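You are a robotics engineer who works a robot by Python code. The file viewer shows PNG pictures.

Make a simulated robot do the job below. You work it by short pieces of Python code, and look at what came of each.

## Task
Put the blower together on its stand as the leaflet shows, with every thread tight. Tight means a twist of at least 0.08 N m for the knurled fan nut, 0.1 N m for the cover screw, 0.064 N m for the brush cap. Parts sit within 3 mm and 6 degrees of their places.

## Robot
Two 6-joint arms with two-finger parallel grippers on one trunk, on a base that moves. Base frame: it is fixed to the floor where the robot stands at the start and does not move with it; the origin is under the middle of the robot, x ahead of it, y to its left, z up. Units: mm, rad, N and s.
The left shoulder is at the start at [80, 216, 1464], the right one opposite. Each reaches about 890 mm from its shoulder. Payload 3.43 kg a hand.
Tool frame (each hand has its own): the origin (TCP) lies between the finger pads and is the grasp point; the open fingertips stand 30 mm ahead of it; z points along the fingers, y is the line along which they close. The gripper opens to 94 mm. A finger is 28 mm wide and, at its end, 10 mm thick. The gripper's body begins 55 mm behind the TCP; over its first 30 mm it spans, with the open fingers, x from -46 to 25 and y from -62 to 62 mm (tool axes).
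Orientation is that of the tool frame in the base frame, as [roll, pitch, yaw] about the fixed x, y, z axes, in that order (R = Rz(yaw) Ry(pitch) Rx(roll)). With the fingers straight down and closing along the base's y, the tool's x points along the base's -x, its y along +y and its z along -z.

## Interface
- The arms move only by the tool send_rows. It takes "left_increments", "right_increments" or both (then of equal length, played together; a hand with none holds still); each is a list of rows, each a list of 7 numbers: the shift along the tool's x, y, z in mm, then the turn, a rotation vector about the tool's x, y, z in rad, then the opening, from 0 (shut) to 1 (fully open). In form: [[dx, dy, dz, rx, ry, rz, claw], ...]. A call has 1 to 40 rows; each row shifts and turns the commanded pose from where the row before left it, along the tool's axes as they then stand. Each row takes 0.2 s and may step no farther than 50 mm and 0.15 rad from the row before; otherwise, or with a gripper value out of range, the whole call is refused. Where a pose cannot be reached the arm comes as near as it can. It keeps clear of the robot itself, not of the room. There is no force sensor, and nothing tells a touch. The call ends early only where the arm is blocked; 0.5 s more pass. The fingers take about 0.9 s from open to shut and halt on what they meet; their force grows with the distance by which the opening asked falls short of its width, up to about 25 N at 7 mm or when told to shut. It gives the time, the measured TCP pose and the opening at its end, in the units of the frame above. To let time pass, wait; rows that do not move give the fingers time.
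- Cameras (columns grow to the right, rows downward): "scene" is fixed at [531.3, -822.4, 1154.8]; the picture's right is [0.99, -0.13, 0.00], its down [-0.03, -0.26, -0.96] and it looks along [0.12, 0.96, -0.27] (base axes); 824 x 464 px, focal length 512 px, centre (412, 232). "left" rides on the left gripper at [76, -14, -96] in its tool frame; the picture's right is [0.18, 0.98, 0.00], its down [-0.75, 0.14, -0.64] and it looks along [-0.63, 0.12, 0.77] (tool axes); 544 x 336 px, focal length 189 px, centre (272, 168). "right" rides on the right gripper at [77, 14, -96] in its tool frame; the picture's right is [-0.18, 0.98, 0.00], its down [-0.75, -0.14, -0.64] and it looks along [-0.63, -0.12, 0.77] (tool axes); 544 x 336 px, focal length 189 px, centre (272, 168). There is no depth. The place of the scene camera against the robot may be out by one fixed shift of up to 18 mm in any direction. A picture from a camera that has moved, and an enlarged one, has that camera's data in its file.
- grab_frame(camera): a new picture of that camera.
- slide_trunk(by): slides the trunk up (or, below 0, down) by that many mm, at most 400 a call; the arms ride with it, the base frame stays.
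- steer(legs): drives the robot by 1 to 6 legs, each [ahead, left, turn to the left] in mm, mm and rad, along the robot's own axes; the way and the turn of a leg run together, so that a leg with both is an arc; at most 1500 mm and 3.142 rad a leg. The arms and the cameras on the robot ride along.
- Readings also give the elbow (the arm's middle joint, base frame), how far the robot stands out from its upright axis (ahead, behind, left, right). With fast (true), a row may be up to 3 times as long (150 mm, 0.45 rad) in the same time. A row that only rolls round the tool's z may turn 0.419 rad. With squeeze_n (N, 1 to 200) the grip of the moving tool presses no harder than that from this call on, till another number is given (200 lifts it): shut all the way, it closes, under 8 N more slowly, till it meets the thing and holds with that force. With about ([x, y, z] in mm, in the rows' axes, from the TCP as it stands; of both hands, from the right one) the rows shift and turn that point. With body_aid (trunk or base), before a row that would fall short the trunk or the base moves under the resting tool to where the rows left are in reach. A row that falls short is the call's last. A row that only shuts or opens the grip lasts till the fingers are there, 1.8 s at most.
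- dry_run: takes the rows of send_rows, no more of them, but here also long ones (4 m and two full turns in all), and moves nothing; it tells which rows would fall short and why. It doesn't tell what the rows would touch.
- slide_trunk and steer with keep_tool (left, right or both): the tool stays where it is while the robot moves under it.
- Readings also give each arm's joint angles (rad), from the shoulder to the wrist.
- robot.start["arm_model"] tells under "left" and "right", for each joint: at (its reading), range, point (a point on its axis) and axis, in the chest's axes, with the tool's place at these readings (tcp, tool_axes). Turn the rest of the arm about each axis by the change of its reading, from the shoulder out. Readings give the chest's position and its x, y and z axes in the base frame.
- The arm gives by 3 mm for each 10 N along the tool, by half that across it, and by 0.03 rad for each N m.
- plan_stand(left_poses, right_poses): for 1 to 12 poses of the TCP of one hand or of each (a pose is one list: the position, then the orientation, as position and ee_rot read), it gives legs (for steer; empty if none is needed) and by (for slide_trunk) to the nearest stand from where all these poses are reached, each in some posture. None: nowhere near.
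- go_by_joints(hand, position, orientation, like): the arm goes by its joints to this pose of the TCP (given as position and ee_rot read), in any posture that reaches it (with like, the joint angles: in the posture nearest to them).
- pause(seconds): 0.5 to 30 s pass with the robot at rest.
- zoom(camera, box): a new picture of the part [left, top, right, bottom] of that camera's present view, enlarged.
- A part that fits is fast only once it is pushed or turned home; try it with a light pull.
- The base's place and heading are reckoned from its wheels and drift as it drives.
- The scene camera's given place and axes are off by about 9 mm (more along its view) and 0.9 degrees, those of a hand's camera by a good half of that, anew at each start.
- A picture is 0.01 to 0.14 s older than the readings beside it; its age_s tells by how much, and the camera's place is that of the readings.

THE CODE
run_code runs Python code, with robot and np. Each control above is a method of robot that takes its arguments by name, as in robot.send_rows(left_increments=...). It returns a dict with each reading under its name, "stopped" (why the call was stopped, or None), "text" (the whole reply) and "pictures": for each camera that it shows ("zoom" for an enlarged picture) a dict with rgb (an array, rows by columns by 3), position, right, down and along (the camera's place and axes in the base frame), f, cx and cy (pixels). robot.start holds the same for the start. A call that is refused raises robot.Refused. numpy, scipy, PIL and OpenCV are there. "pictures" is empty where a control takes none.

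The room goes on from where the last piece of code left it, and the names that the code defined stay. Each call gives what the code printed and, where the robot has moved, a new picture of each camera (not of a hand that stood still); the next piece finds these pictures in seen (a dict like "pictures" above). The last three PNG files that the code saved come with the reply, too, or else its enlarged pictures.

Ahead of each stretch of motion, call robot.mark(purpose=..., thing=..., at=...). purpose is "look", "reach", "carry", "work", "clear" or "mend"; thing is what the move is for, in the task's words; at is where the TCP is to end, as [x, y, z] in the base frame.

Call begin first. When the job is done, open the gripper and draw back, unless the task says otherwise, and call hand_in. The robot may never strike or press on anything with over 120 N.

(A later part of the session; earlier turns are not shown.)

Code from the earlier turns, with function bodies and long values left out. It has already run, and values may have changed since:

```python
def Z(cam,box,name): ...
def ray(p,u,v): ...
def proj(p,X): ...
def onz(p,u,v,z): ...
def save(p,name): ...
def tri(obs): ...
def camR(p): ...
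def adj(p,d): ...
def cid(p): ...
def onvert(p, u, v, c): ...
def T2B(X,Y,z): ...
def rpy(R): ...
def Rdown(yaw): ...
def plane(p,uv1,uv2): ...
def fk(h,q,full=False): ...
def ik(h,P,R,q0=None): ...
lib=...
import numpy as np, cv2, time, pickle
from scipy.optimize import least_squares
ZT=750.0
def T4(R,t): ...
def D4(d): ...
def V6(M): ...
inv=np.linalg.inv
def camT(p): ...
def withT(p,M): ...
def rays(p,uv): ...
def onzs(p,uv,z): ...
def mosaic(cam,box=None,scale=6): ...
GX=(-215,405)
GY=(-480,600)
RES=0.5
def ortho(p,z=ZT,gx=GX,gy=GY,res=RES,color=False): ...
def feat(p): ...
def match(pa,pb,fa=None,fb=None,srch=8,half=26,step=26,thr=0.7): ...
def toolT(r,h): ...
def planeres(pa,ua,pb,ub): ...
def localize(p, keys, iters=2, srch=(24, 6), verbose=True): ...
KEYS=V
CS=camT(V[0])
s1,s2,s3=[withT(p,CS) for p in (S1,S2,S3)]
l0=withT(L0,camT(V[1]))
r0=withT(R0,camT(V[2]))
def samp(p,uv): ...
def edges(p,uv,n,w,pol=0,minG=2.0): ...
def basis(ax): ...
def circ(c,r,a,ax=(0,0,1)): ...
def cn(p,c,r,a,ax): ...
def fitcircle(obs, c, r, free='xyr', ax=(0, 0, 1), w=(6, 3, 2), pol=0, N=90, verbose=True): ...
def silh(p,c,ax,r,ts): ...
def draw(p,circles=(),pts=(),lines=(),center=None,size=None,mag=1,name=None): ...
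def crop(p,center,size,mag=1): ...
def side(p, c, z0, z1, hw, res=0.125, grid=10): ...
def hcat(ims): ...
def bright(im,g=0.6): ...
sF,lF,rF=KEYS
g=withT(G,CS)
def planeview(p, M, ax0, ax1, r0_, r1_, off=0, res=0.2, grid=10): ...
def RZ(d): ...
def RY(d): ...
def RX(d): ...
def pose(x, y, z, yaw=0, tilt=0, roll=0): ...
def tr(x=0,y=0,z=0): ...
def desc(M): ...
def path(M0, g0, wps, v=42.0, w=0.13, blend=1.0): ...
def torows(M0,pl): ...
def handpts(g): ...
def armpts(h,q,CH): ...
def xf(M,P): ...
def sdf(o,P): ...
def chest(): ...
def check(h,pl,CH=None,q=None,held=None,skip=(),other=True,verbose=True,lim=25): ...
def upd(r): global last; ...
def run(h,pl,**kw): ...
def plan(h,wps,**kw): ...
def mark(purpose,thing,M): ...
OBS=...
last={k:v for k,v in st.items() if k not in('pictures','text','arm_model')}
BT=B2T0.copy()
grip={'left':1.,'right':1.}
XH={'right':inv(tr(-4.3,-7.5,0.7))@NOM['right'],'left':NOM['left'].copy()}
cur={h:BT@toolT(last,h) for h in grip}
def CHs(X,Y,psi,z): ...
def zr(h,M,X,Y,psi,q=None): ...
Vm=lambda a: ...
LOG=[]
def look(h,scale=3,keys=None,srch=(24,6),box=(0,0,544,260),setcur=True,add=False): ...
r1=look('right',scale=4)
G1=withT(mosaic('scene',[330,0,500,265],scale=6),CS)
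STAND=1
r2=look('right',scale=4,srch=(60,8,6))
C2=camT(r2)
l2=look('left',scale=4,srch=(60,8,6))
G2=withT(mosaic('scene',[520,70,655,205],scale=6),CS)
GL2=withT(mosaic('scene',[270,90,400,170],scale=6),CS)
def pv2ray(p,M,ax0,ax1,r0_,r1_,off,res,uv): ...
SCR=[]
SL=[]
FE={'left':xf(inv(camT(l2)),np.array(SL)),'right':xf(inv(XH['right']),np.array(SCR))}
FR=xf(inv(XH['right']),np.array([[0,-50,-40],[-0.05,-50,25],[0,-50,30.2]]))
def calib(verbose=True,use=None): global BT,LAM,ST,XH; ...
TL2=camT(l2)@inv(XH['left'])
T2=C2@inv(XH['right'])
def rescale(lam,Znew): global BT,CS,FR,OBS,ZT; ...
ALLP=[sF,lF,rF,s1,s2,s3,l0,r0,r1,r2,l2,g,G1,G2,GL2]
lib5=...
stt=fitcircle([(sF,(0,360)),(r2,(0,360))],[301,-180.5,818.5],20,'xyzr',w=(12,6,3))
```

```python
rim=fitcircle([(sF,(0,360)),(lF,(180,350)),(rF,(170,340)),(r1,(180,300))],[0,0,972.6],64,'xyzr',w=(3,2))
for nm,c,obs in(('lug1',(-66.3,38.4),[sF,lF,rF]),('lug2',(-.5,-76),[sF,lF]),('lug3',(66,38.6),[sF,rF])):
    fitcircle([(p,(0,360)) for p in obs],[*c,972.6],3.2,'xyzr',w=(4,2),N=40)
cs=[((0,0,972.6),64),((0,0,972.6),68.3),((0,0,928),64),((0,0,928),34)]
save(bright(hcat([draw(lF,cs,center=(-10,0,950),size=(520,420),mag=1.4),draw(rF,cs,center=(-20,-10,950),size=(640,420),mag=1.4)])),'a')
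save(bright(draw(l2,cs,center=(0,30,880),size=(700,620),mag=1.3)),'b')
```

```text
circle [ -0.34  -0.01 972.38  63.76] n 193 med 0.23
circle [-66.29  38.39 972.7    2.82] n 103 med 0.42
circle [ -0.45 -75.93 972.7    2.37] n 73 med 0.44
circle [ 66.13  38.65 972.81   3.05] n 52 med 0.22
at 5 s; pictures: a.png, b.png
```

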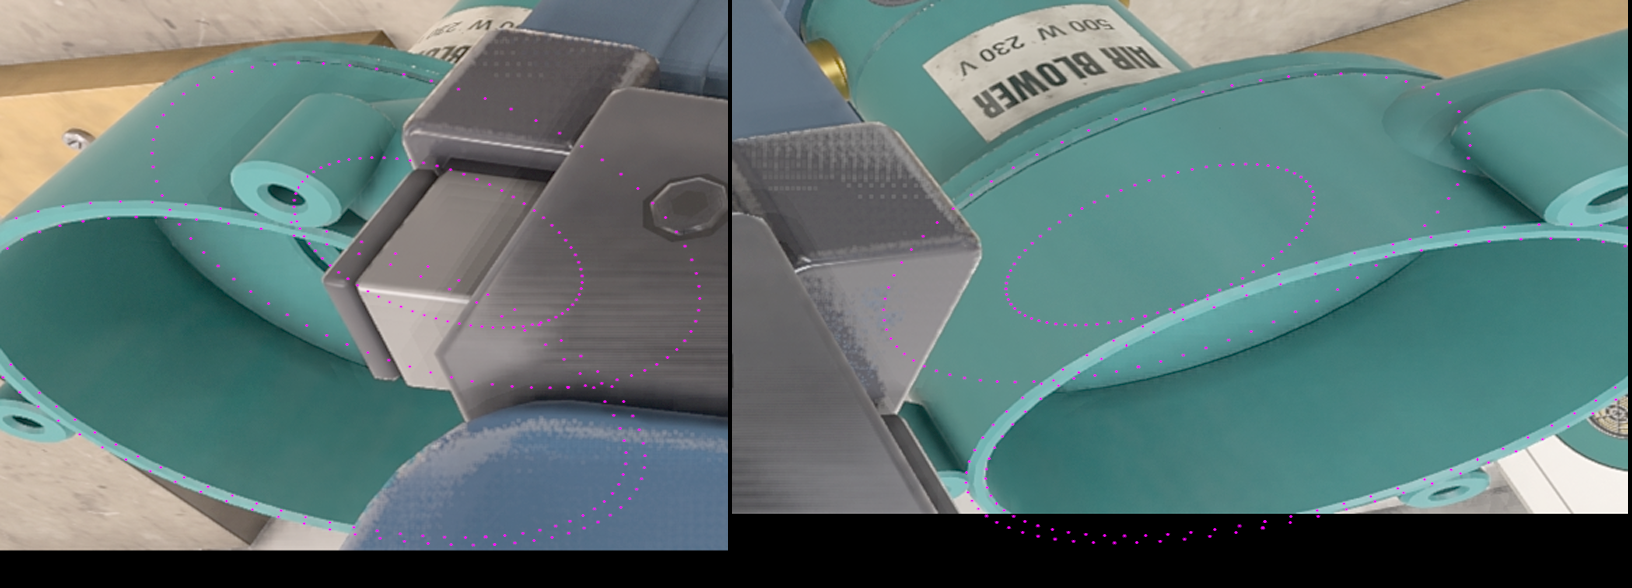

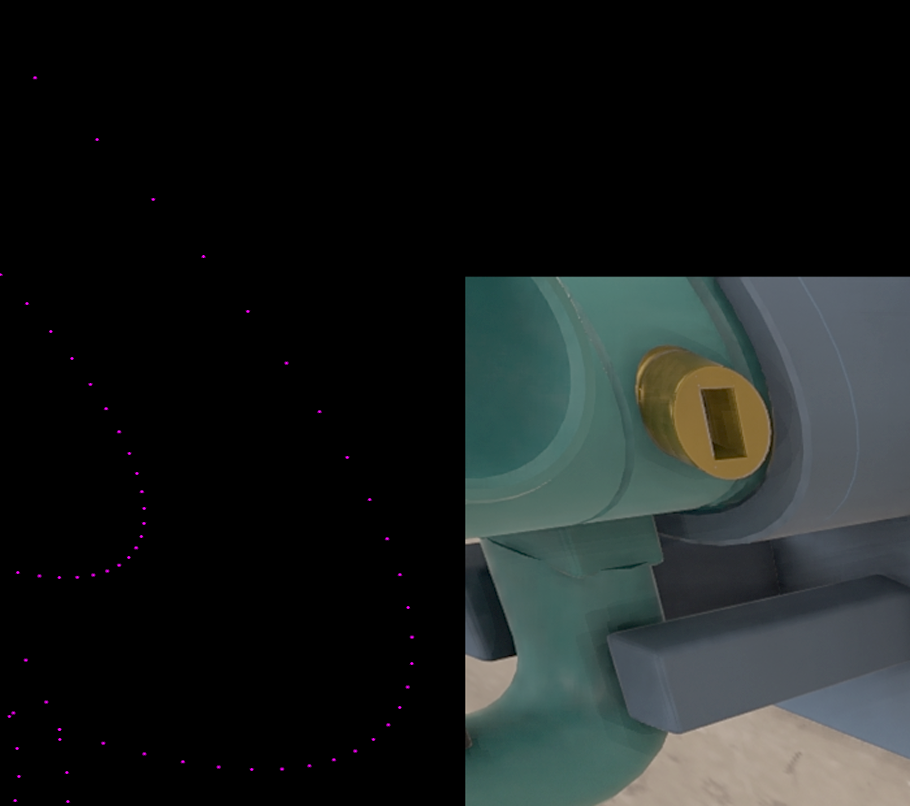

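```python
HC=np.array([-0.2,0.3])
fitcircle([(lF,(-75,-25))],[*HC,925],64,'z',w=(5,3));fitcircle([(rF,(-5,55))],[*HC,925],64,'z',w=(5,3))
OBS['floor']=('c',*HC,68.3,917,925)
def gp(x,y,ztip,yaw,tilt=0,roll=0,dx=0):
    # pose whose fingertip centre is at (x,y,ztip)
    return pose(x,y,ztip,yaw,tilt,roll)@tr(dx,0,-30)
Gs=gp(304.8,-179,801,9,12)@tr(1.8,0,0)
print(desc(Gs))
dz=-92
CHn=tr(0,0,dz)@chest();c0=tr(0,0,dz)@cur['right']
pre=tr(0,0,28)@Gs
pl=path(c0,grip['right'],[(tr(-3,0,58)@Gs,.82),(pre,.82,.7)])
check('right',pl+[(Gs,.82)],CH=CHn,other=False)
check('left',[(tr(0,0,dz)@cur['left'],1)],CH=CHn,other=False,lim=80)
check('right',[(c0,.85)],CH=CHn,other=False,lim=100)
save(np.zeros((8,8,3),np.uint8),'a')
```

```text
circle [ -0.2    0.3  925.09  64.  ] n 28 med 1.15
circle [ -0.2    0.3  925.82  64.  ] n 19 med 1.01
p=[ 296.9  -180.25  829.97] zaxis=[ 0.205  0.033 -0.978] yaw=9.00
right rows 6 unreach [] q_end [ 0.12  0.61  0.    0.88  0.   -1.27 -0.  ] maxdq 0.17 
  near {('hand', 'stator'): (6.9, 5)}
left rows 1 unreach [] q_end [ 0.15  0.1   0.    1.9  -0.   -2.   -0.15] maxdq 0 
  near {}
right rows 1 unreach [] q_end [ 0.12  0.46  0.    1.41 -0.   -1.65 -0.  ] maxdq 0 
  near {('hand', 'wall'): (98.9, 0), ('hand', 'armature'): (78.4, 0), ('hand', 'stator'): (76.0, 0)}
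at 5 s; pictures: a.png
```

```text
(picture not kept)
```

```python
def trunk(by,keep=None):
    z0=last['chest position'][2];before={h:toolT(last,h) for h in cur}
    r=robot.slide_trunk(by=float(by),**({'keep_tool':keep} if keep else {}));upd(r)
    d=last['chest position'][2]-z0
    for h in cur:
        if keep not in (h,'both'): cur[h]=tr(0,0,d)@cur[h]
    print('trunk',d,last['chest position'],last['trunk travel left (down, up)'])
def blank(): save(np.zeros((8,8,3),np.uint8),'a')
trunk(-92)
pl=plan('right',[(tr(-3,0,58)@Gs,.82),(tr(0,0,20)@Gs,.82,.7),(Gs,.82,.4)])
run('right',pl)
r3=look('right',scale=3)
print(V6(inv(Gs)@cur['right']))
sv=withT(mosaic('scene',[560,220,640,310],6),CS)
save(hcat([crop(sv,(305,-179,810),480)['rgb'],draw(r3,[((304.8,-179,816),19.4)],center=(305,-179,810),size=(700,480))]),'a')
```

```text
trunk -89.19999999999982 [260.7, -116.5, 1373.4] [-703.0, 137.0]
t 8.3 right read p=[ 297.35 -180.01  828.6 ] zaxis=[ 0.201  0.028 -0.979] yaw=8.96 w 77.1
loc n 111 med 0.094 sd [0.08 0.14 0.08]
right seen p=[ 298.76 -180.44  820.79] zaxis=[ 0.204  0.03  -0.978] yaw=9.07 diff(tool) [ 0.14 -0.47  9.35] [ 0.002  0.001 -0.002]
[ 0.14  -0.473  9.354  0.002  0.001 -0.002]
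at 8 s; pictures: scene, right, left, a.png
```

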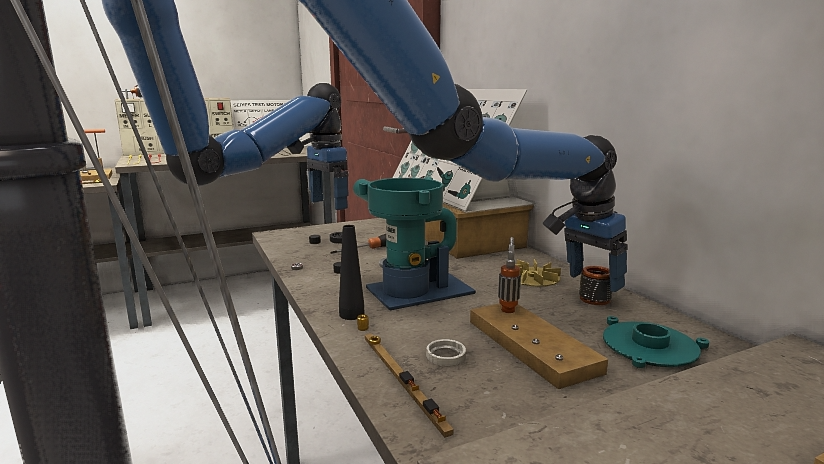

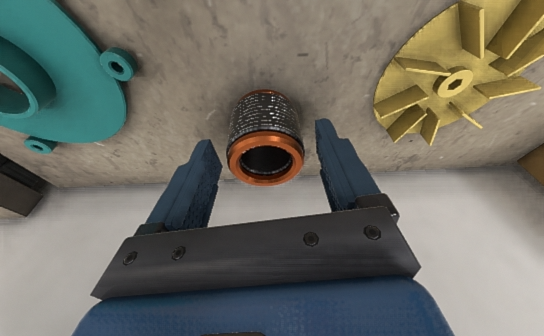

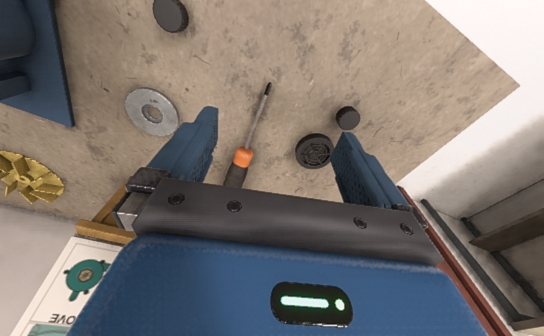

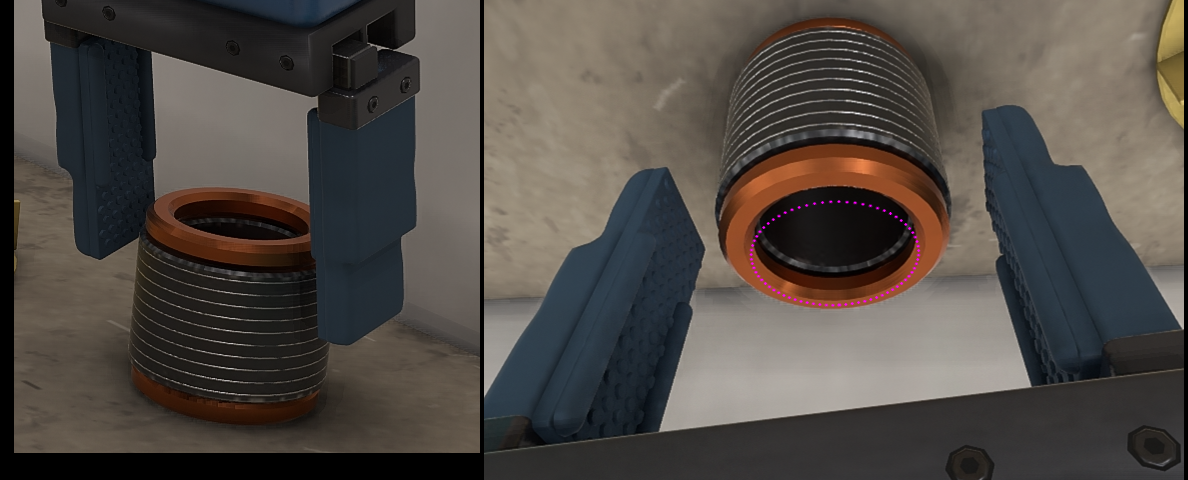

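```python
def handlines(M,w):
    L=[]
    for s in (1,-1):
        y0=s*w/2;y1=s*(w/2+10)
        c=[(14,y0,30),(14,y1,30),(-14,y1,30),(-14,y0,30)]
        L+=[(xf(M,np.array(c[i],float)),xf(M,np.array(c[(i+1)%4],float))) for i in range(4)]
    return L
def screws(M): return list(xf(M,np.array([[24.05,y,-64.6] for y in(39.5,21.6,-21.6,-39.5)])))
Tr=BT@toolT(last,'right')
save(hcat([draw(sv,pts=screws(M),lines=handlines(M,77.1),center=(305,-179,830),size=(480,520)) for M in (cur['right'],Tr)]),'a')
q=withT(r3,Tr@XH['right'])
o1=ortho(q,gx=(150,400),gy=(-380,20))[0];o2=ortho(r2,gx=(150,400),gy=(-380,20))[0]
save(np.vstack([o1[::-1,::-1],o2[::-1,::-1]]),'b')
```

```text
at 8 s; pictures: a.png, b.png
```

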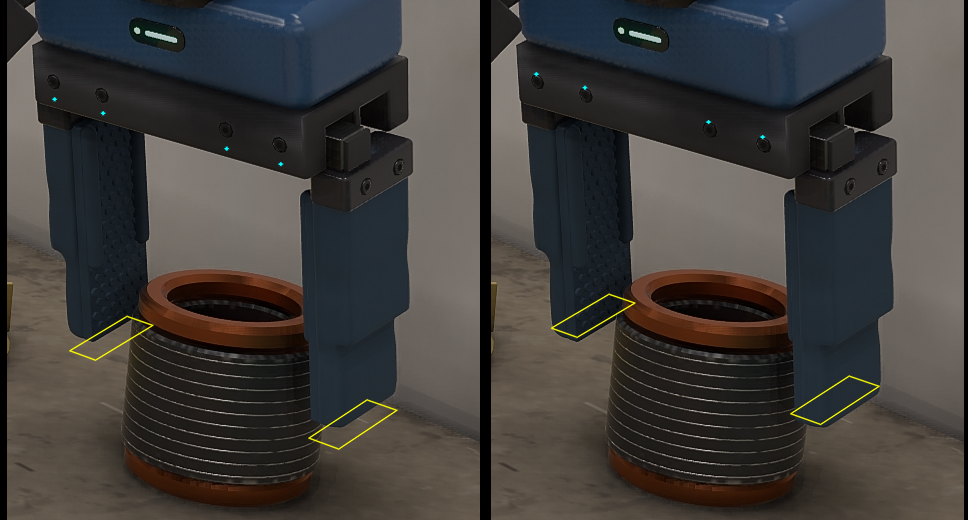

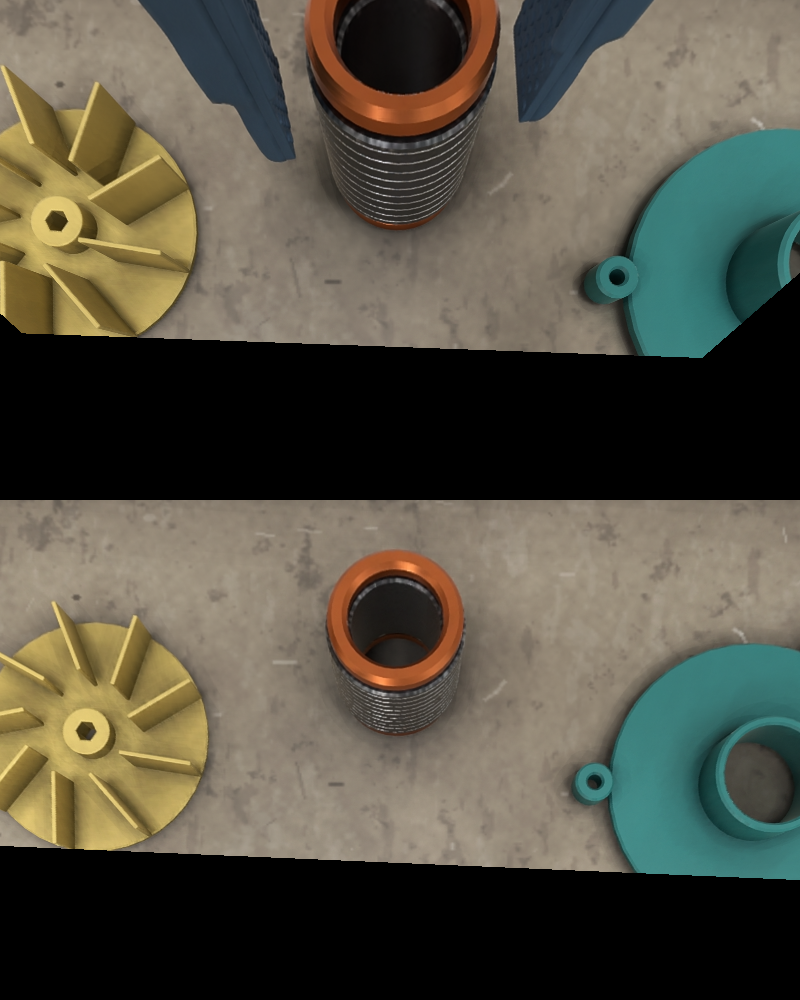

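```python
lib=lib.replace("def ortho(p,z=ZT,gx=GX,gy=GY,res=RES,color=False):","def ortho(p,z=None,gx=GX,gy=GY,res=RES,color=False):\n    z=ZT if z is None else z").replace('ZT=750.0','ZT=760.0')
open('lib1.py','w').write(lib);exec(lib)
for k in KEYS: k.pop('feat',None)
LOG.pop();cur['right']=Gs.copy()
r3=look('right',scale=3)
print(V6(inv(Gs)@cur['right']))
save(hcat([draw(sv,pts=screws(cur['right']),lines=handlines(cur['right'],77.1),center=(305,-179,830),size=(480,520)),draw(r3,[((304.8,-179,816),19.4)],center=(305,-179,810),size=(600,480))]),'a')
```

```text
loc n 348 med 0.055 sd [0.02 0.03 0.01]
right seen p=[ 297.85 -180.36  826.3 ] zaxis=[ 0.202  0.029 -0.979] yaw=9.08 diff(tool) [-0.14 -0.26  3.79] [ 0.003  0.004 -0.002]
[-0.141 -0.26   3.786  0.003  0.004 -0.002]
at 8 s; pictures: a.png
```

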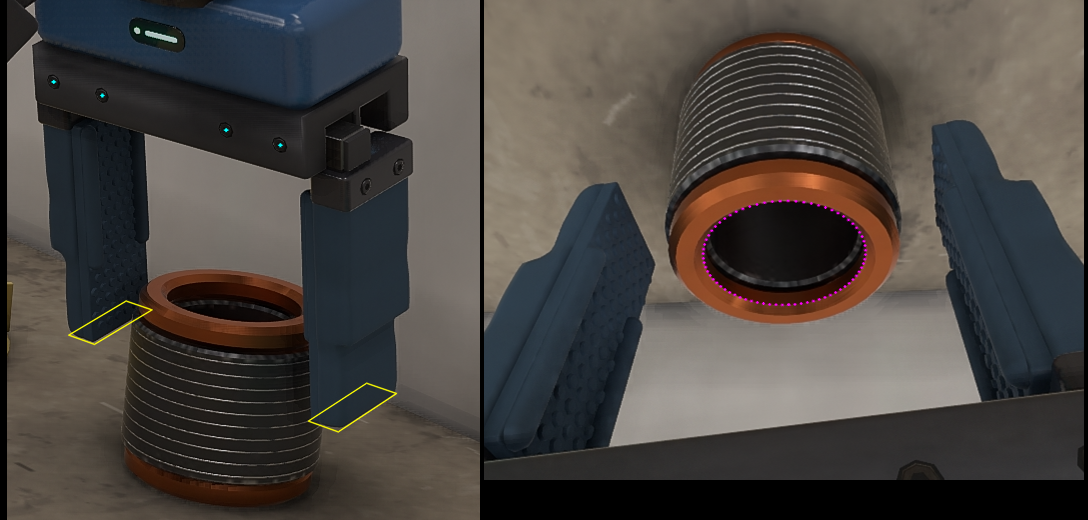

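```python
def trunk(by,keep=None):
    t0=last['trunk travel left (down, up)'][1]
    r=robot.slide_trunk(by=float(by),**({'keep_tool':keep} if keep else {}));upd(r)
    d=t0-last['trunk travel left (down, up)'][1]
    for h in cur:
        if keep not in (h,'both'): cur[h]=tr(0,0,d)@cur[h]
    print('trunk',d,last['chest position'],last['trunk travel left (down, up)'])
SA=(-423.7,-84.1,15.48)
def chest(): return CHs(*SA,1508-last['trunk travel left (down, up)'][1])
def zr(h,M,q=None):
    ok=[]
    for z in range(1008,1509,10):
        L=inv(CHs(*SA,z))@M
        if ik(h,L[:3,3],L[:3,:3],q)[1]<0.5: ok.append(z)
    return (min(ok),max(ok)) if ok else None
for nm,h,M in [('stator up','right',pose(-6,-5,1058,41,12)),('ring up','right',pose(0,0,1018,41)),('arm up','right',pose(-8,-7,1135,41,18)),
 ('fan','right',pose(283,-47,794,20)),('cover','right',pose(253,-347,800,0)),
 ('plate','left',pose(42,162,791,0)),('washer','left',pose(128,235,790,0)),('l up','left',pose(0,0,1015,-20))]:
    print(nm,zr(h,M))
def grasp(h,g,M=None,n=1,**kw):
    pl=[] if M is None else [(M,grip[h])]
    M=cur[h] if M is None else M
    pl+=[(M,g)]*n
    return run(h,pl,**kw)
grasp('right',0.0,Gs)
r4=look('right',scale=3)
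save(draw(r4,[((304.8,-179,816),19.4)],center=(305,-179,810),size=(600,480)),'a')
print(xf(inv(cur['right']),np.array([304.8,-179,816])))
```

```text
stator up (1458, 1508)
ring up (1478, 1508)
arm up (1498, 1508)
fan (1088, 1298)
cover (1178, 1408)
plate (1238, 1508)
washer (1178, 1408)
l up (1468, 1508)
t 10.2 right read p=[ 295.15 -178.36  830.8 ] zaxis=[ 0.206  0.035 -0.978] yaw=9.08 w 57.6
loc n 397 med 0.052 sd [0.01 0.03 0.01]
right seen p=[ 296.75 -180.53  829.69] zaxis=[ 0.206  0.036 -0.978] yaw=9.09 diff(tool) [ 0.24 -0.25  0.24] [-0.004 -0.002 -0.001]
[-5.139  0.195 15.1  ]
at 10 s; pictures: scene, right, a.png
```

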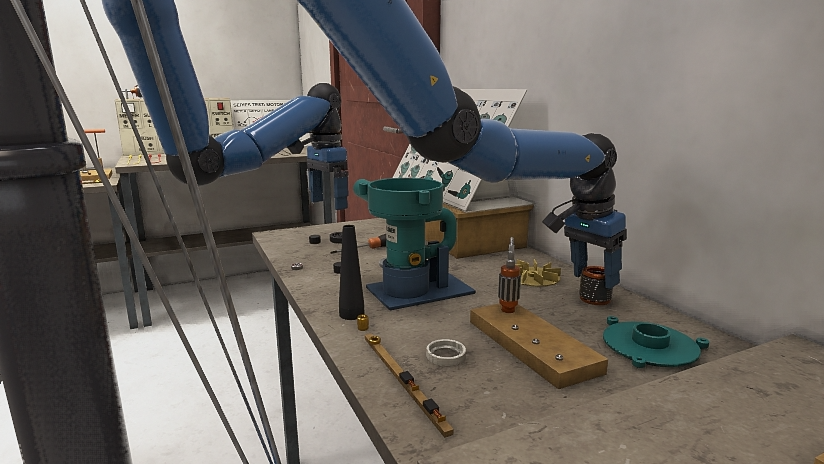

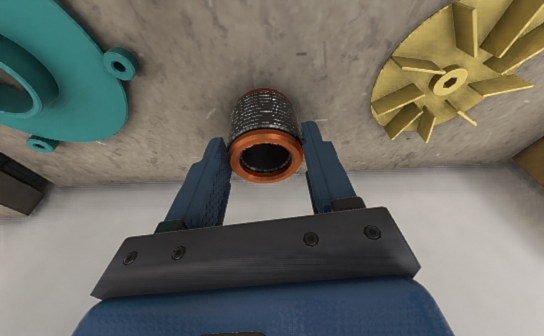

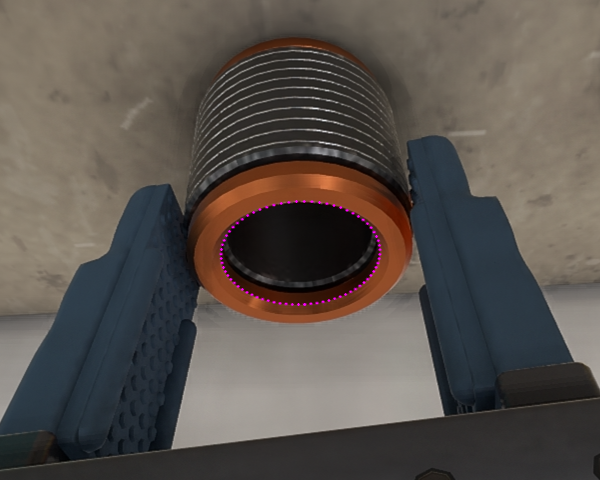

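```python
PART=inv(cur['right'])@tr(304.8,-179,760)
def at(x,y,z,yaw=0,P=None): return T4(RZ(yaw),[x,y,z])@inv(PART if P is None else P)
def cylpts(r,z0,z1,rr=4):
    a=np.linspace(0,2*np.pi,13)[:-1]
    return np.array([[(r-rr)*np.cos(t),(r-rr)*np.sin(t),z,rr] for t in a for z in np.linspace(z0+rr,z1-rr,max(2,int((z1-z0)/12)))])
held=xf(PART,cylpts(29,0,58));del OBS['stator']
mark('carry','stator',at(*HC,892,32))
trunk(136)
wp=[(at(170,-95,985,12),0),(at(40,-20,992,29),0),(at(*HC,988,32),0,.8),(at(*HC,942,32),0,.6)]
pl=plan('right',wp)
ok,b,qs=check('right',pl,held=held)
if ok and min([v[0] for v in b.values()]+[99])>4:
    run('right',pl)
    r5=look('right',scale=3)
    sv=withT(mosaic('scene',[350,130,460,230],6),CS)
    Pp=cur['right']@PART;print(Pp)
    cs=[(xf(Pp,np.array([0,0,56.])),19.4,Pp[:3,2]),(xf(Pp,np.array([0,0,50.])),29,Pp[:3,2]),((*HC,972.6),64)]
    save(hcat([draw(sv,cs,screws(cur['right']),center=(0,0,1000),size=(560,560)),draw(r5,cs,center=(0,0,960),size=(800,560))]),'a')
```

```text
trunk 136.0 [261.3, -117.9, 1506.8] [-839.0, 1.0]
right rows 13 unreach [] q_end [-0.49 -0.01  0.    1.91 -0.   -1.69  0.04] maxdq 0.21 
  near {('held', 'rim'): (17.4, 7), ('held', 'outlet'): (18.4, 11), ('held', 'floor'): (17.0, 12), ('held', 'tube'): (20.8, 12), ('held', 'handle'): (14.5, 12)}
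t 15.5 right read p=[  -6.8    -3.18 1012.94] zaxis=[ 0.159  0.136 -0.978] yaw=40.86 w 57.6
loc n 1549 med 0.037 sd [0.01 0.01 0.  ]
right seen p=[  -6.14   -3.88 1013.11] zaxis=[ 0.158  0.138 -0.978] yaw=40.95 diff(tool) [-1.24  1.   -1.19] [ 0.004 -0.001  0.002]
[[  0.849  -0.528  -0.002   0.053]
 [  0.528   0.849   0.002   1.527]
 [  0.001  -0.003   1.    943.426]
 [  0.      0.      0.      1.   ]]
at 15 s; pictures: scene, right, left, a.png
```

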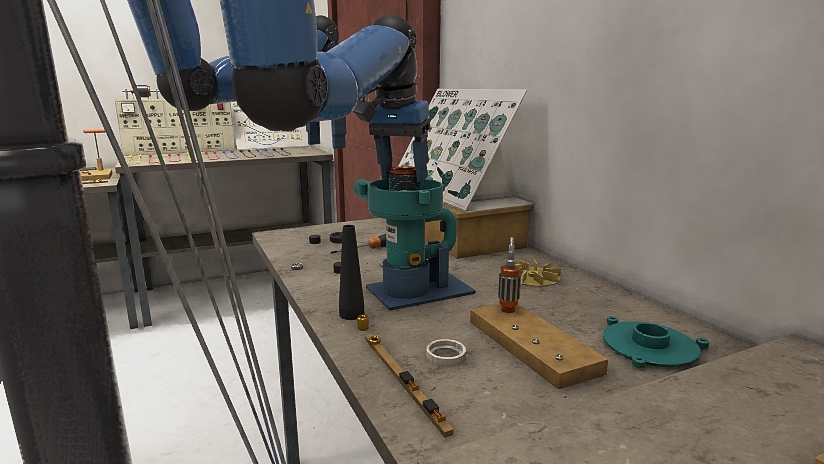

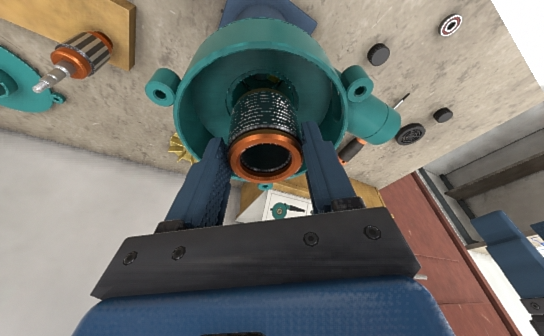

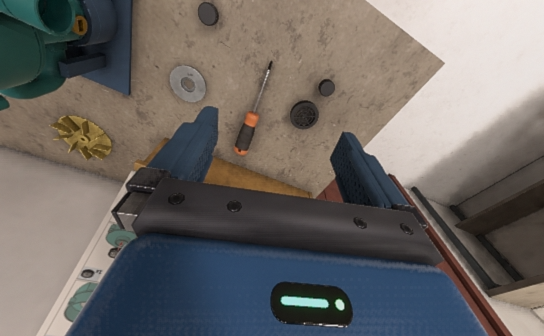

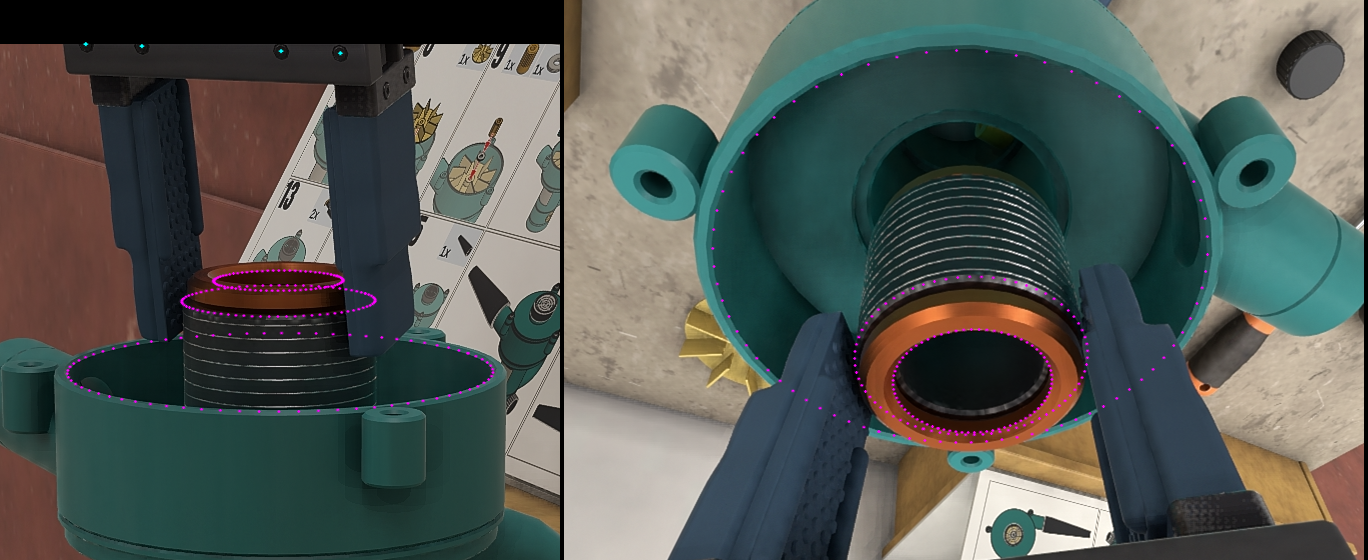

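```python
z6=withT(mosaic('right',[205,55,325,135],6),camT(r5))
c1=fitcircle([(z6,(120,320))],[*HC,925.3],34,'xyr',w=(8,4,2))
save(bright(draw(z6,[(c1[:3],c1[3])],mag=1.6),0.5),'a')
fitcircle([(r5,(110,330))],[*HC,972.3],63.8,'xyzr',w=(3,2))
```

```text
circle [  2.31   1.45 925.3   35.01] n 59 med 0.47
circle [1163.27  659.69 -504.39  871.73] n 86 med 0.19
at 15 s; pictures: a.png
```

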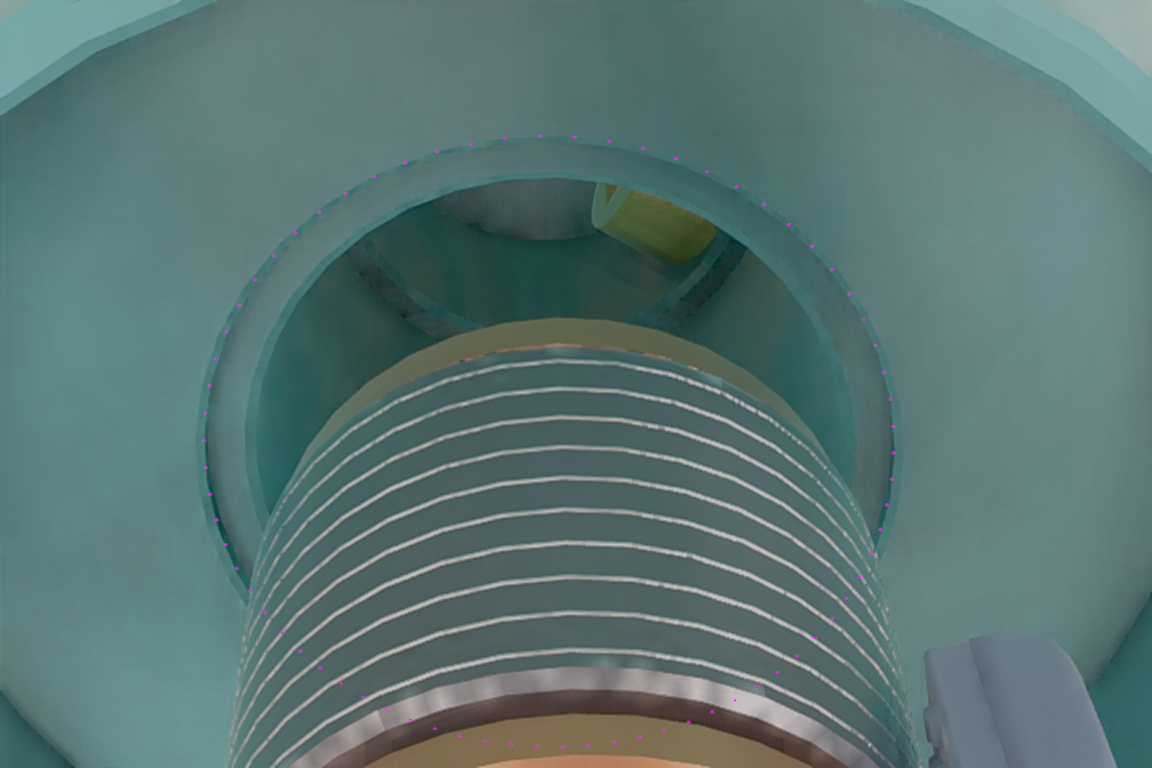

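```python
def ptcircle(p,uv,c,r,free,ax=(0,0,1)):
    uv=np.array(uv,float);x=np.r_[c,r].astype(float);idx=['xyzr'.index(k) for k in free];ax=np.array(ax,float)
    def f(y):
        xx=x.copy();xx[idx]=y;d=rays(p,uv);t=((xx[:3]-p['position'])@ax)/(d@ax)
        return np.linalg.norm(p['position']+d*t[:,None]-xx[:3],axis=1)-xx[3]
    s=least_squares(f,x[idx]);x[idx]=s.x;print('pc',x.round(2),s.fun.round(2));return x
k=1/1.6
ptcircle(z6,np.array([(197,440),(903,450),(550,136),(290,233),(810,240),(247,605),(878,555)])*k,[*HC,925],34,'zr')
ptcircle(z6,np.array([(246,420),(550,176),(330,251),(800,275),(266,528),(868,430)])*k,[*HC,925],30,'zr')
ptcircle(z6,np.array([(259,420),(550,180),(345,251),(785,285),(272,505),(854,430)])*k,[*HC,925],30,'zr')
fitcircle([(r5,(110,330))],[*HC,972.3],63.8,'xyr',w=(3,2))
save(bright(draw(r5,[((*HC,925.3),64),((*HC,929),64)],center=(0,0,940),size=(600,400),mag=1.6),0.45),'a')
```

```text
pc [ -0.2    0.3  930.58  34.7 ] [ 0.24 -0.06 -0.05  0.2  -0.18  0.3  -0.45]
pc [ -0.2    0.3  928.23  30.72] [-0.13 -0.53  0.06  0.44 -0.63  0.79]
pc [ -0.2    0.3  927.24  29.48] [-0.08 -0.11  0.12 -0.18 -0.49  0.74]
circle [ -0.26   0.03 972.3   63.93] n 86 med 0.19
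at 15 s; pictures: a.png
```

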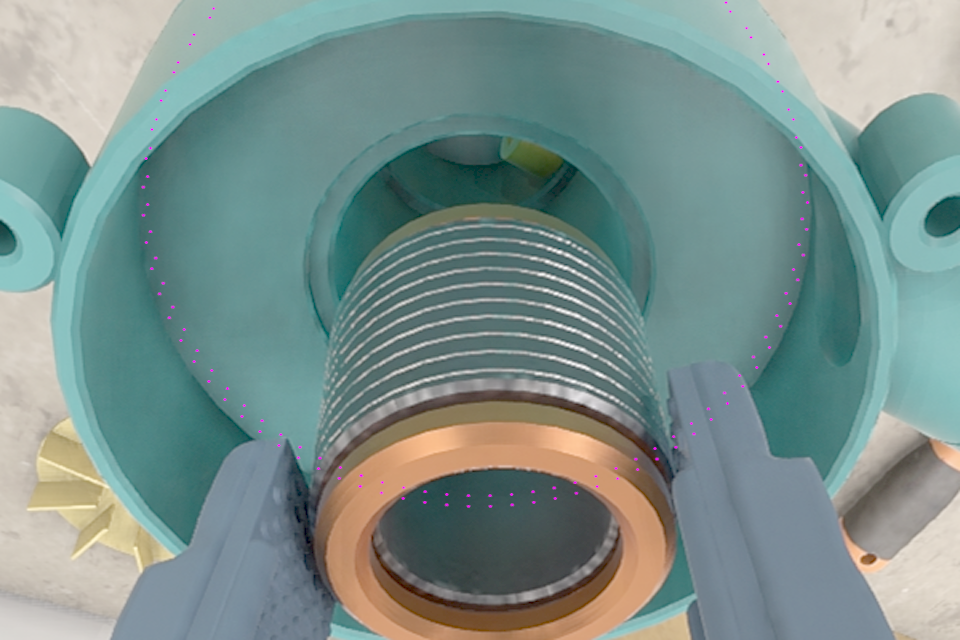

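```python
HC=np.array([-0.25,0.15]);OBS['floor']=('c',*HC,68.3,917,930.5)
pl=plan('right',[(at(*HC,936,32),0,.25),(at(*HC,895,32),0,.25)])
run('right',pl)
r6=look('right',scale=3)
Pp=cur['right']@PART;print(Pp)
cs=[(xf(Pp,np.array([0,0,56.])),19.4,Pp[:3,2])]
save(draw(r6,cs,center=(0,0,950),size=(800,560)),'a')
```

```text
t 17.1 right read p=[ -7.83  -5.14 965.94] zaxis=[ 0.15   0.14  -0.979] yaw=40.91 w 57.6
loc n 1177 med 0.034 sd [0.01 0.01 0.  ]
right seen p=[ -5.8   -5.03 964.83] zaxis=[ 0.15   0.141 -0.979] yaw=40.95 diff(tool) [-0.62 -0.02 -0.02] [-0.004  0.004  0.003]
[[  0.849  -0.528   0.007  -0.226]
 [  0.528   0.849  -0.001   0.582]
 [ -0.005   0.004   1.    895.113]
 [  0.      0.      0.      1.   ]]
at 17 s; pictures: scene, right, a.png
```

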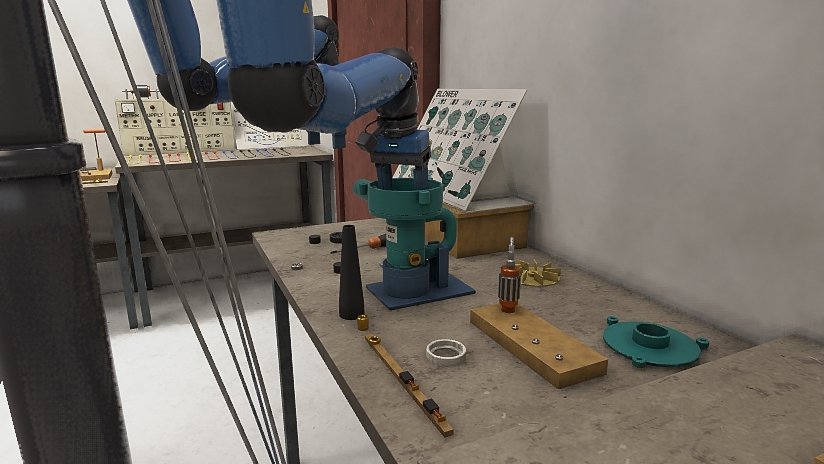

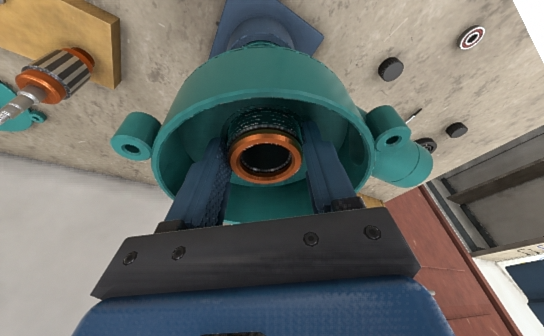

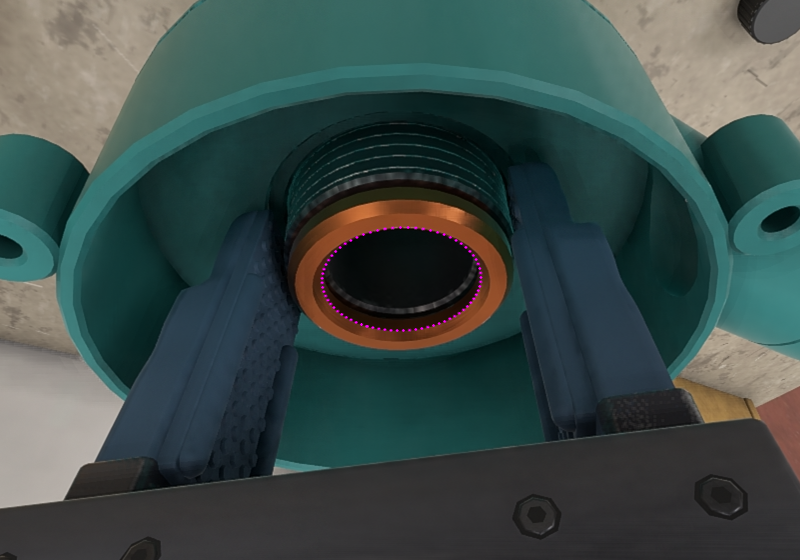

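```python
up=tr(0,0,58)@cur['right']
mark('clear','stator',up)
grasp('right',0.74)
run('right',plan('right',[(up,0.78,.7)]))
r7=look('right',scale=3)
z6=withT(mosaic('right',[205,50,325,150],6),camT(r7))
c1=fitcircle([(z6,(-60,140))],[*HC,912],19.4,'z',w=(40,10,3))
save(bright(draw(z6,[(c1[:3],c1[3])],mag=1.4),0.5),'a')
```

```text
t 18.6 right read p=[ -6.72  -4.65 965.14] zaxis=[ 0.15   0.14  -0.979] yaw=40.91 w 69.5
t 19.9 right read p=[  -6.91   -4.82 1022.14] zaxis=[ 0.151  0.142 -0.978] yaw=40.91 w 72.5
loc n 1551 med 0.035 sd [0.01 0.01 0.  ]
right seen p=[  -7.04   -4.75 1022.89] zaxis=[ 0.151  0.142 -0.978] yaw=40.96 diff(tool) [ 0.73  1.03 -0.2 ] [-0.    -0.003 -0.   ]
circle [ -0.25   0.15 911.56  19.4 ] n 83 med 1.21
at 20 s; pictures: scene, right, a.png
```

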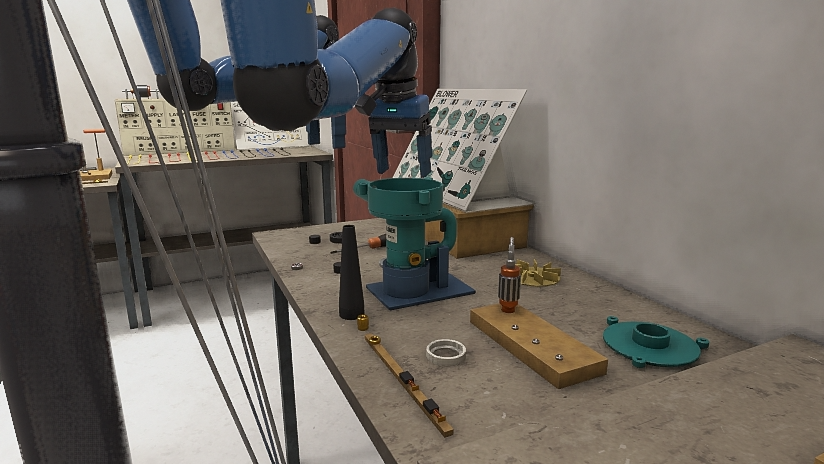

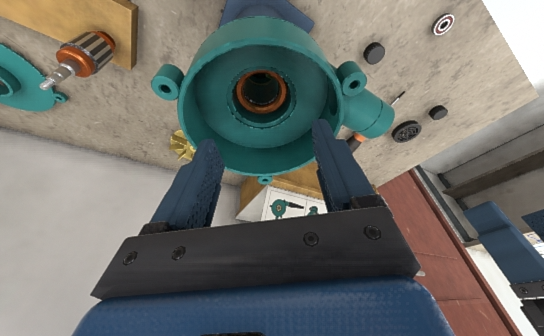

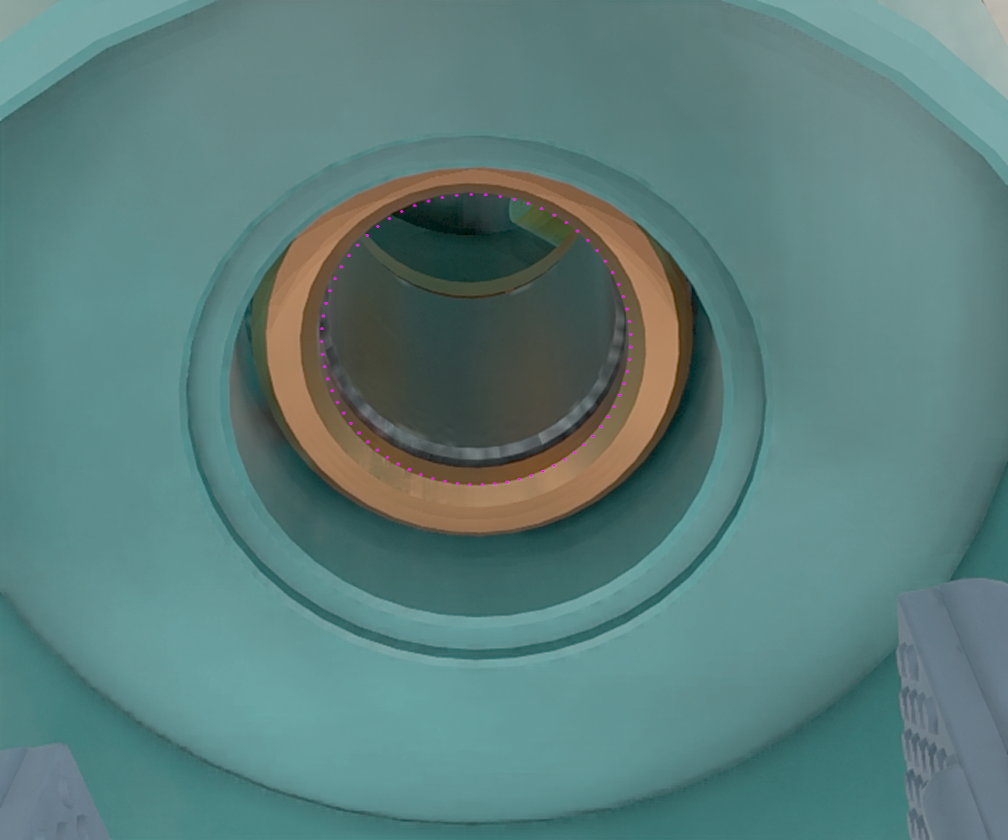

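```python
def oncyl(p,uv,c,R):
    d=ray(p,*uv);o=p['position'][:2]-c;a=d[:2]@d[:2];b=o@d[:2];cc=o@o-R*R
    t=(-b+np.sqrt(b*b-a*cc))/a;return p['position']+t*d
for uv in [(385,305),(352,255),(700,310),(745,255)]: print(oncyl(r5,(3*(205+uv[0]/9.6),3*(55+uv[1]/9.6)),HC,29.4))
k=1/1.4
ptcircle(z6,np.array([(187,380),(765,400),(475,659),(270,590),(680,590)])*k,[*HC,930],34,'zr')
ptcircle(z6,np.array([(181,380),(770,400),(475,667),(262,592),(690,592),(470,136)])*k,[*HC,930],34,'zr')
ptcircle(z6,np.array([(475,648),(275,578),(680,574),(200,450),(755,450)])*k,[*HC,930],34,'zr')
ptcircle(z6,np.array([(475,617),(231,390),(722,390),(300,555),(650,555)])*k,[*HC,930],29,'zr')
ptcircle(z6,np.array([(475,822),(200,755),(100,690),(800,715),(990,530)])*k,[*HC,930],64,'zr')
rg=fitcircle([(sF,(0,360)),(rF,(0,360)),(r1,(0,360))],[-46.7,-241,771.8],25.3,'xyzr',w=(4,2))
save(hcat([side(sF,rg[:2],750,790,36,res=0.1),draw(r1,[(rg[:3],rg[3]),((*rg[:2],760),28.8)],center=rg[:3],size=260,mag=2)]),'a')
```

```text
[ 27.705  -8.954 857.846]
[ 24.948 -14.997 855.044]
[  8.303  28.278 857.312]
[ -0.924  29.542 857.123]
pc [ -0.25   0.15 930.81  34.04] [ 0.03 -0.34 -0.58  0.81  0.08]
pc [ -0.25   0.15 931.75  34.6 ] [ 0.08 -0.43 -0.55  0.71  0.17  0.02]
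pc [ -0.25   0.15 928.5   33.78] [-0.31  0.59 -0.06 -0.12 -0.11]
pc [ -0.25   0.15 927.66  29.23] [-0.31  0.04 -0.22  0.63 -0.14]
pc [ -0.25   0.15 927.18  67.39] [ 0.95  0.09 -0.38 -1.36  0.71]
circle [ -46.26 -241.35  772.06   24.95] n 251 med 0.15
at 20 s; pictures: a.png
```

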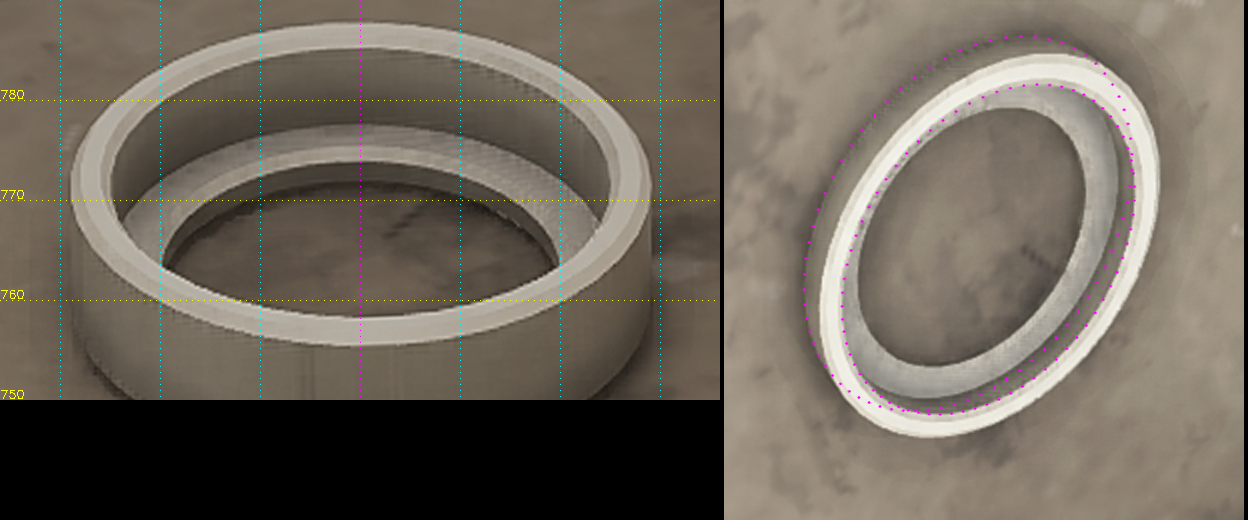

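```python
OBS['floor']=('c',*HC,68.3,917,931)
def go(h,wp,held=None,skip=(),minclear=3,force=False,kw={},**pk):
    pl=plan(h,wp,**pk)
    ok,b,qs=check(h,pl,held=held,skip=skip)
    if force or (ok and min([v[0] for v in b.values()]+[99])>=minclear): return run(h,pl,**kw)
    print('NOT RUN');return None
Gr=gp(-46.3,-241.35,767.5,20)
mark('reach','white ring',Gr)
r=go('right',[(pose(-28,-135,1015,32,4),.78),(tr(0,0,90)@Gr,.78),(tr(0,0,22)@Gr,.78,.8),(Gr,.78,.4)])
if r:
    r8=look('right',scale=3);print(V6(inv(Gr)@cur['right']))
    rg2=fitcircle([(r8,(0,360))],rg[:3],rg[3],'xy',w=(4,2))
    save(draw(r8,[(rg[:3],rg[3])],center=rg[:3],size=(700,400)),'a')
```

```text
right rows 13 unreach [] q_end [ 0.15 -0.22  0.    1.44 -0.   -1.22 -0.23] maxdq 0.13 
  near {('hand', 'rim'): (13.7, 2), ('hand', 'outlet'): (24.6, 0), ('hand', 'lug2'): (15.3, 1), ('hand', 'table'): (6.5, 12)}
t 22.8 right read p=[ -45.68 -242.5   796.69] zaxis=[-0.001 -0.003 -1.   ] yaw=19.84 w 72.5
loc n 459 med 0.039 sd [0.01 0.02 0.01]
right seen p=[ -45.03 -243.61  797.17] zaxis=[ 0.    -0.001 -1.   ] yaw=20.07 diff(tool) [-0.42 -2.55  0.33] [ 0.001 -0.    -0.001]
[-0.419 -2.553  0.326  0.001 -0.    -0.001]
circle [ -46.22 -241.3   772.06   24.95] n 76 med 0.11
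at 23 s; pictures: scene, right, a.png
```

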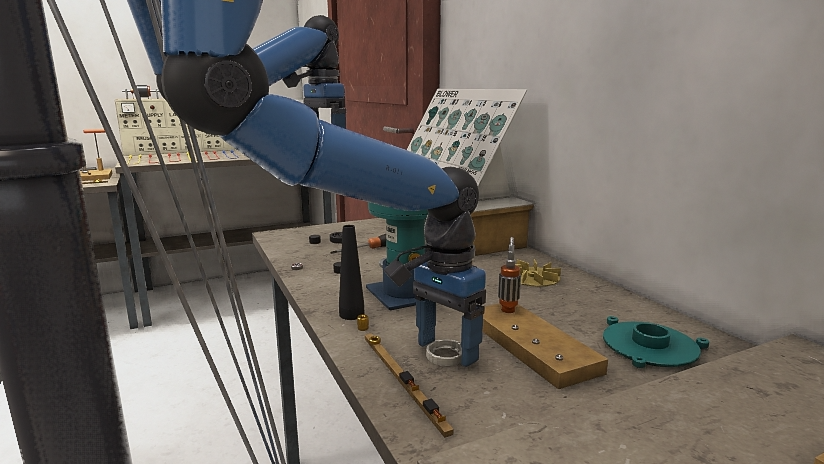

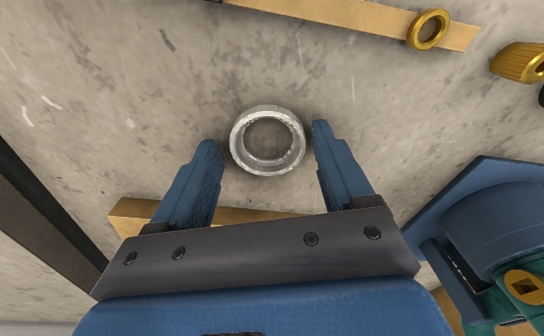

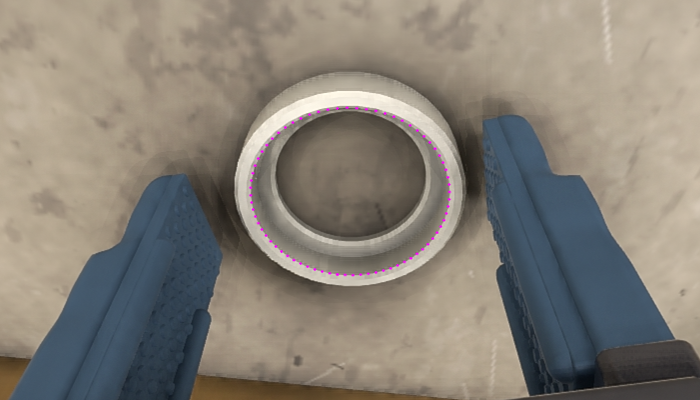

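```python
Gr=gp(-46.25,-241.3,767.3,20)
grasp('right',0.0,Gr)
r9=look('right',scale=3)
rg2=fitcircle([(r9,(0,360))],rg[:3],rg[3],'xy',w=(4,2))
PART=inv(cur['right'])@tr(rg2[0],rg2[1],760);print(PART[:3,3])
if 55<last['right_grip_width']<60:
    held=xf(PART,cylpts(29,0,12.5))
    mark('carry','white ring',at(*HC,925,21))
    r=go('right',[(at(-46,-241,800,0),0,.6),(at(-40,-190,950,8),0),(at(-28,-125,996,13),0),(at(*HC,992,21),0),(at(*HC,938,21),0,.6)],held=held,skip=('table',))
    if r:
        r10=look('right',scale=3);Pp=cur['right']@PART;print(Pp)
        save(bright(draw(r10,[(xf(Pp,np.array([0,0,12.06])),24.95,Pp[:3,2]),((*HC,931),34.2)],center=(0,0,940),size=(500,400),mag=2)),'a')
```

```text
t 24.1 right read p=[ -46.86 -239.29  797.99] zaxis=[-0.001 -0.003 -1.   ] yaw=19.78 w 56.6
loc n 481 med 0.038 sd [0.01 0.02 0.01]
right seen p=[ -46.87 -240.81  796.99] zaxis=[ 0.    -0.002 -1.   ] yaw=20.01 diff(tool) [0.42 0.67 0.31] [ 0.002  0.    -0.   ]
circle [ -46.93 -240.77  772.06   24.95] n 79 med 0.13
[ 0.038  0.115 36.993]
right rows 15 unreach [] q_end [-0.48  0.11  0.    1.66 -0.   -1.78  0.04] maxdq 0.13 
  near {('held', 'lug2'): (21.2, 9), ('held', 'rim'): (21.4, 9), ('held', 'outlet'): (19.9, 12), ('hand', 'floor'): (13.0, 14), ('held', 'floor'): (7.0, 14), ('held', 'tube'): (16.8, 14), ('held', 'handle'): (10.8, 14), ('hand', 'tube'): (22.8, 14), ('hand', 'handle'): (23.1, 14)}
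t 27.5 right read p=[ -0.18   1.33 975.75] zaxis=[ 0.002 -0.003 -1.   ] yaw=40.69 w 56.6
loc n 1495 med 0.036 sd [0.01 0.01 0.  ]
right seen p=[ -0.18   0.71 975.71] zaxis=[ 0.003 -0.002 -1.   ] yaw=40.81 diff(tool) [-0.38  0.44 -0.72] [ 0.002 -0.001  0.003]
[[  0.935  -0.355  -0.002  -0.179]
 [  0.355   0.935   0.001   0.685]
 [  0.001  -0.002   1.    938.72 ]
 [  0.      0.      0.      1.   ]]
at 28 s; pictures: scene, right, a.png
```

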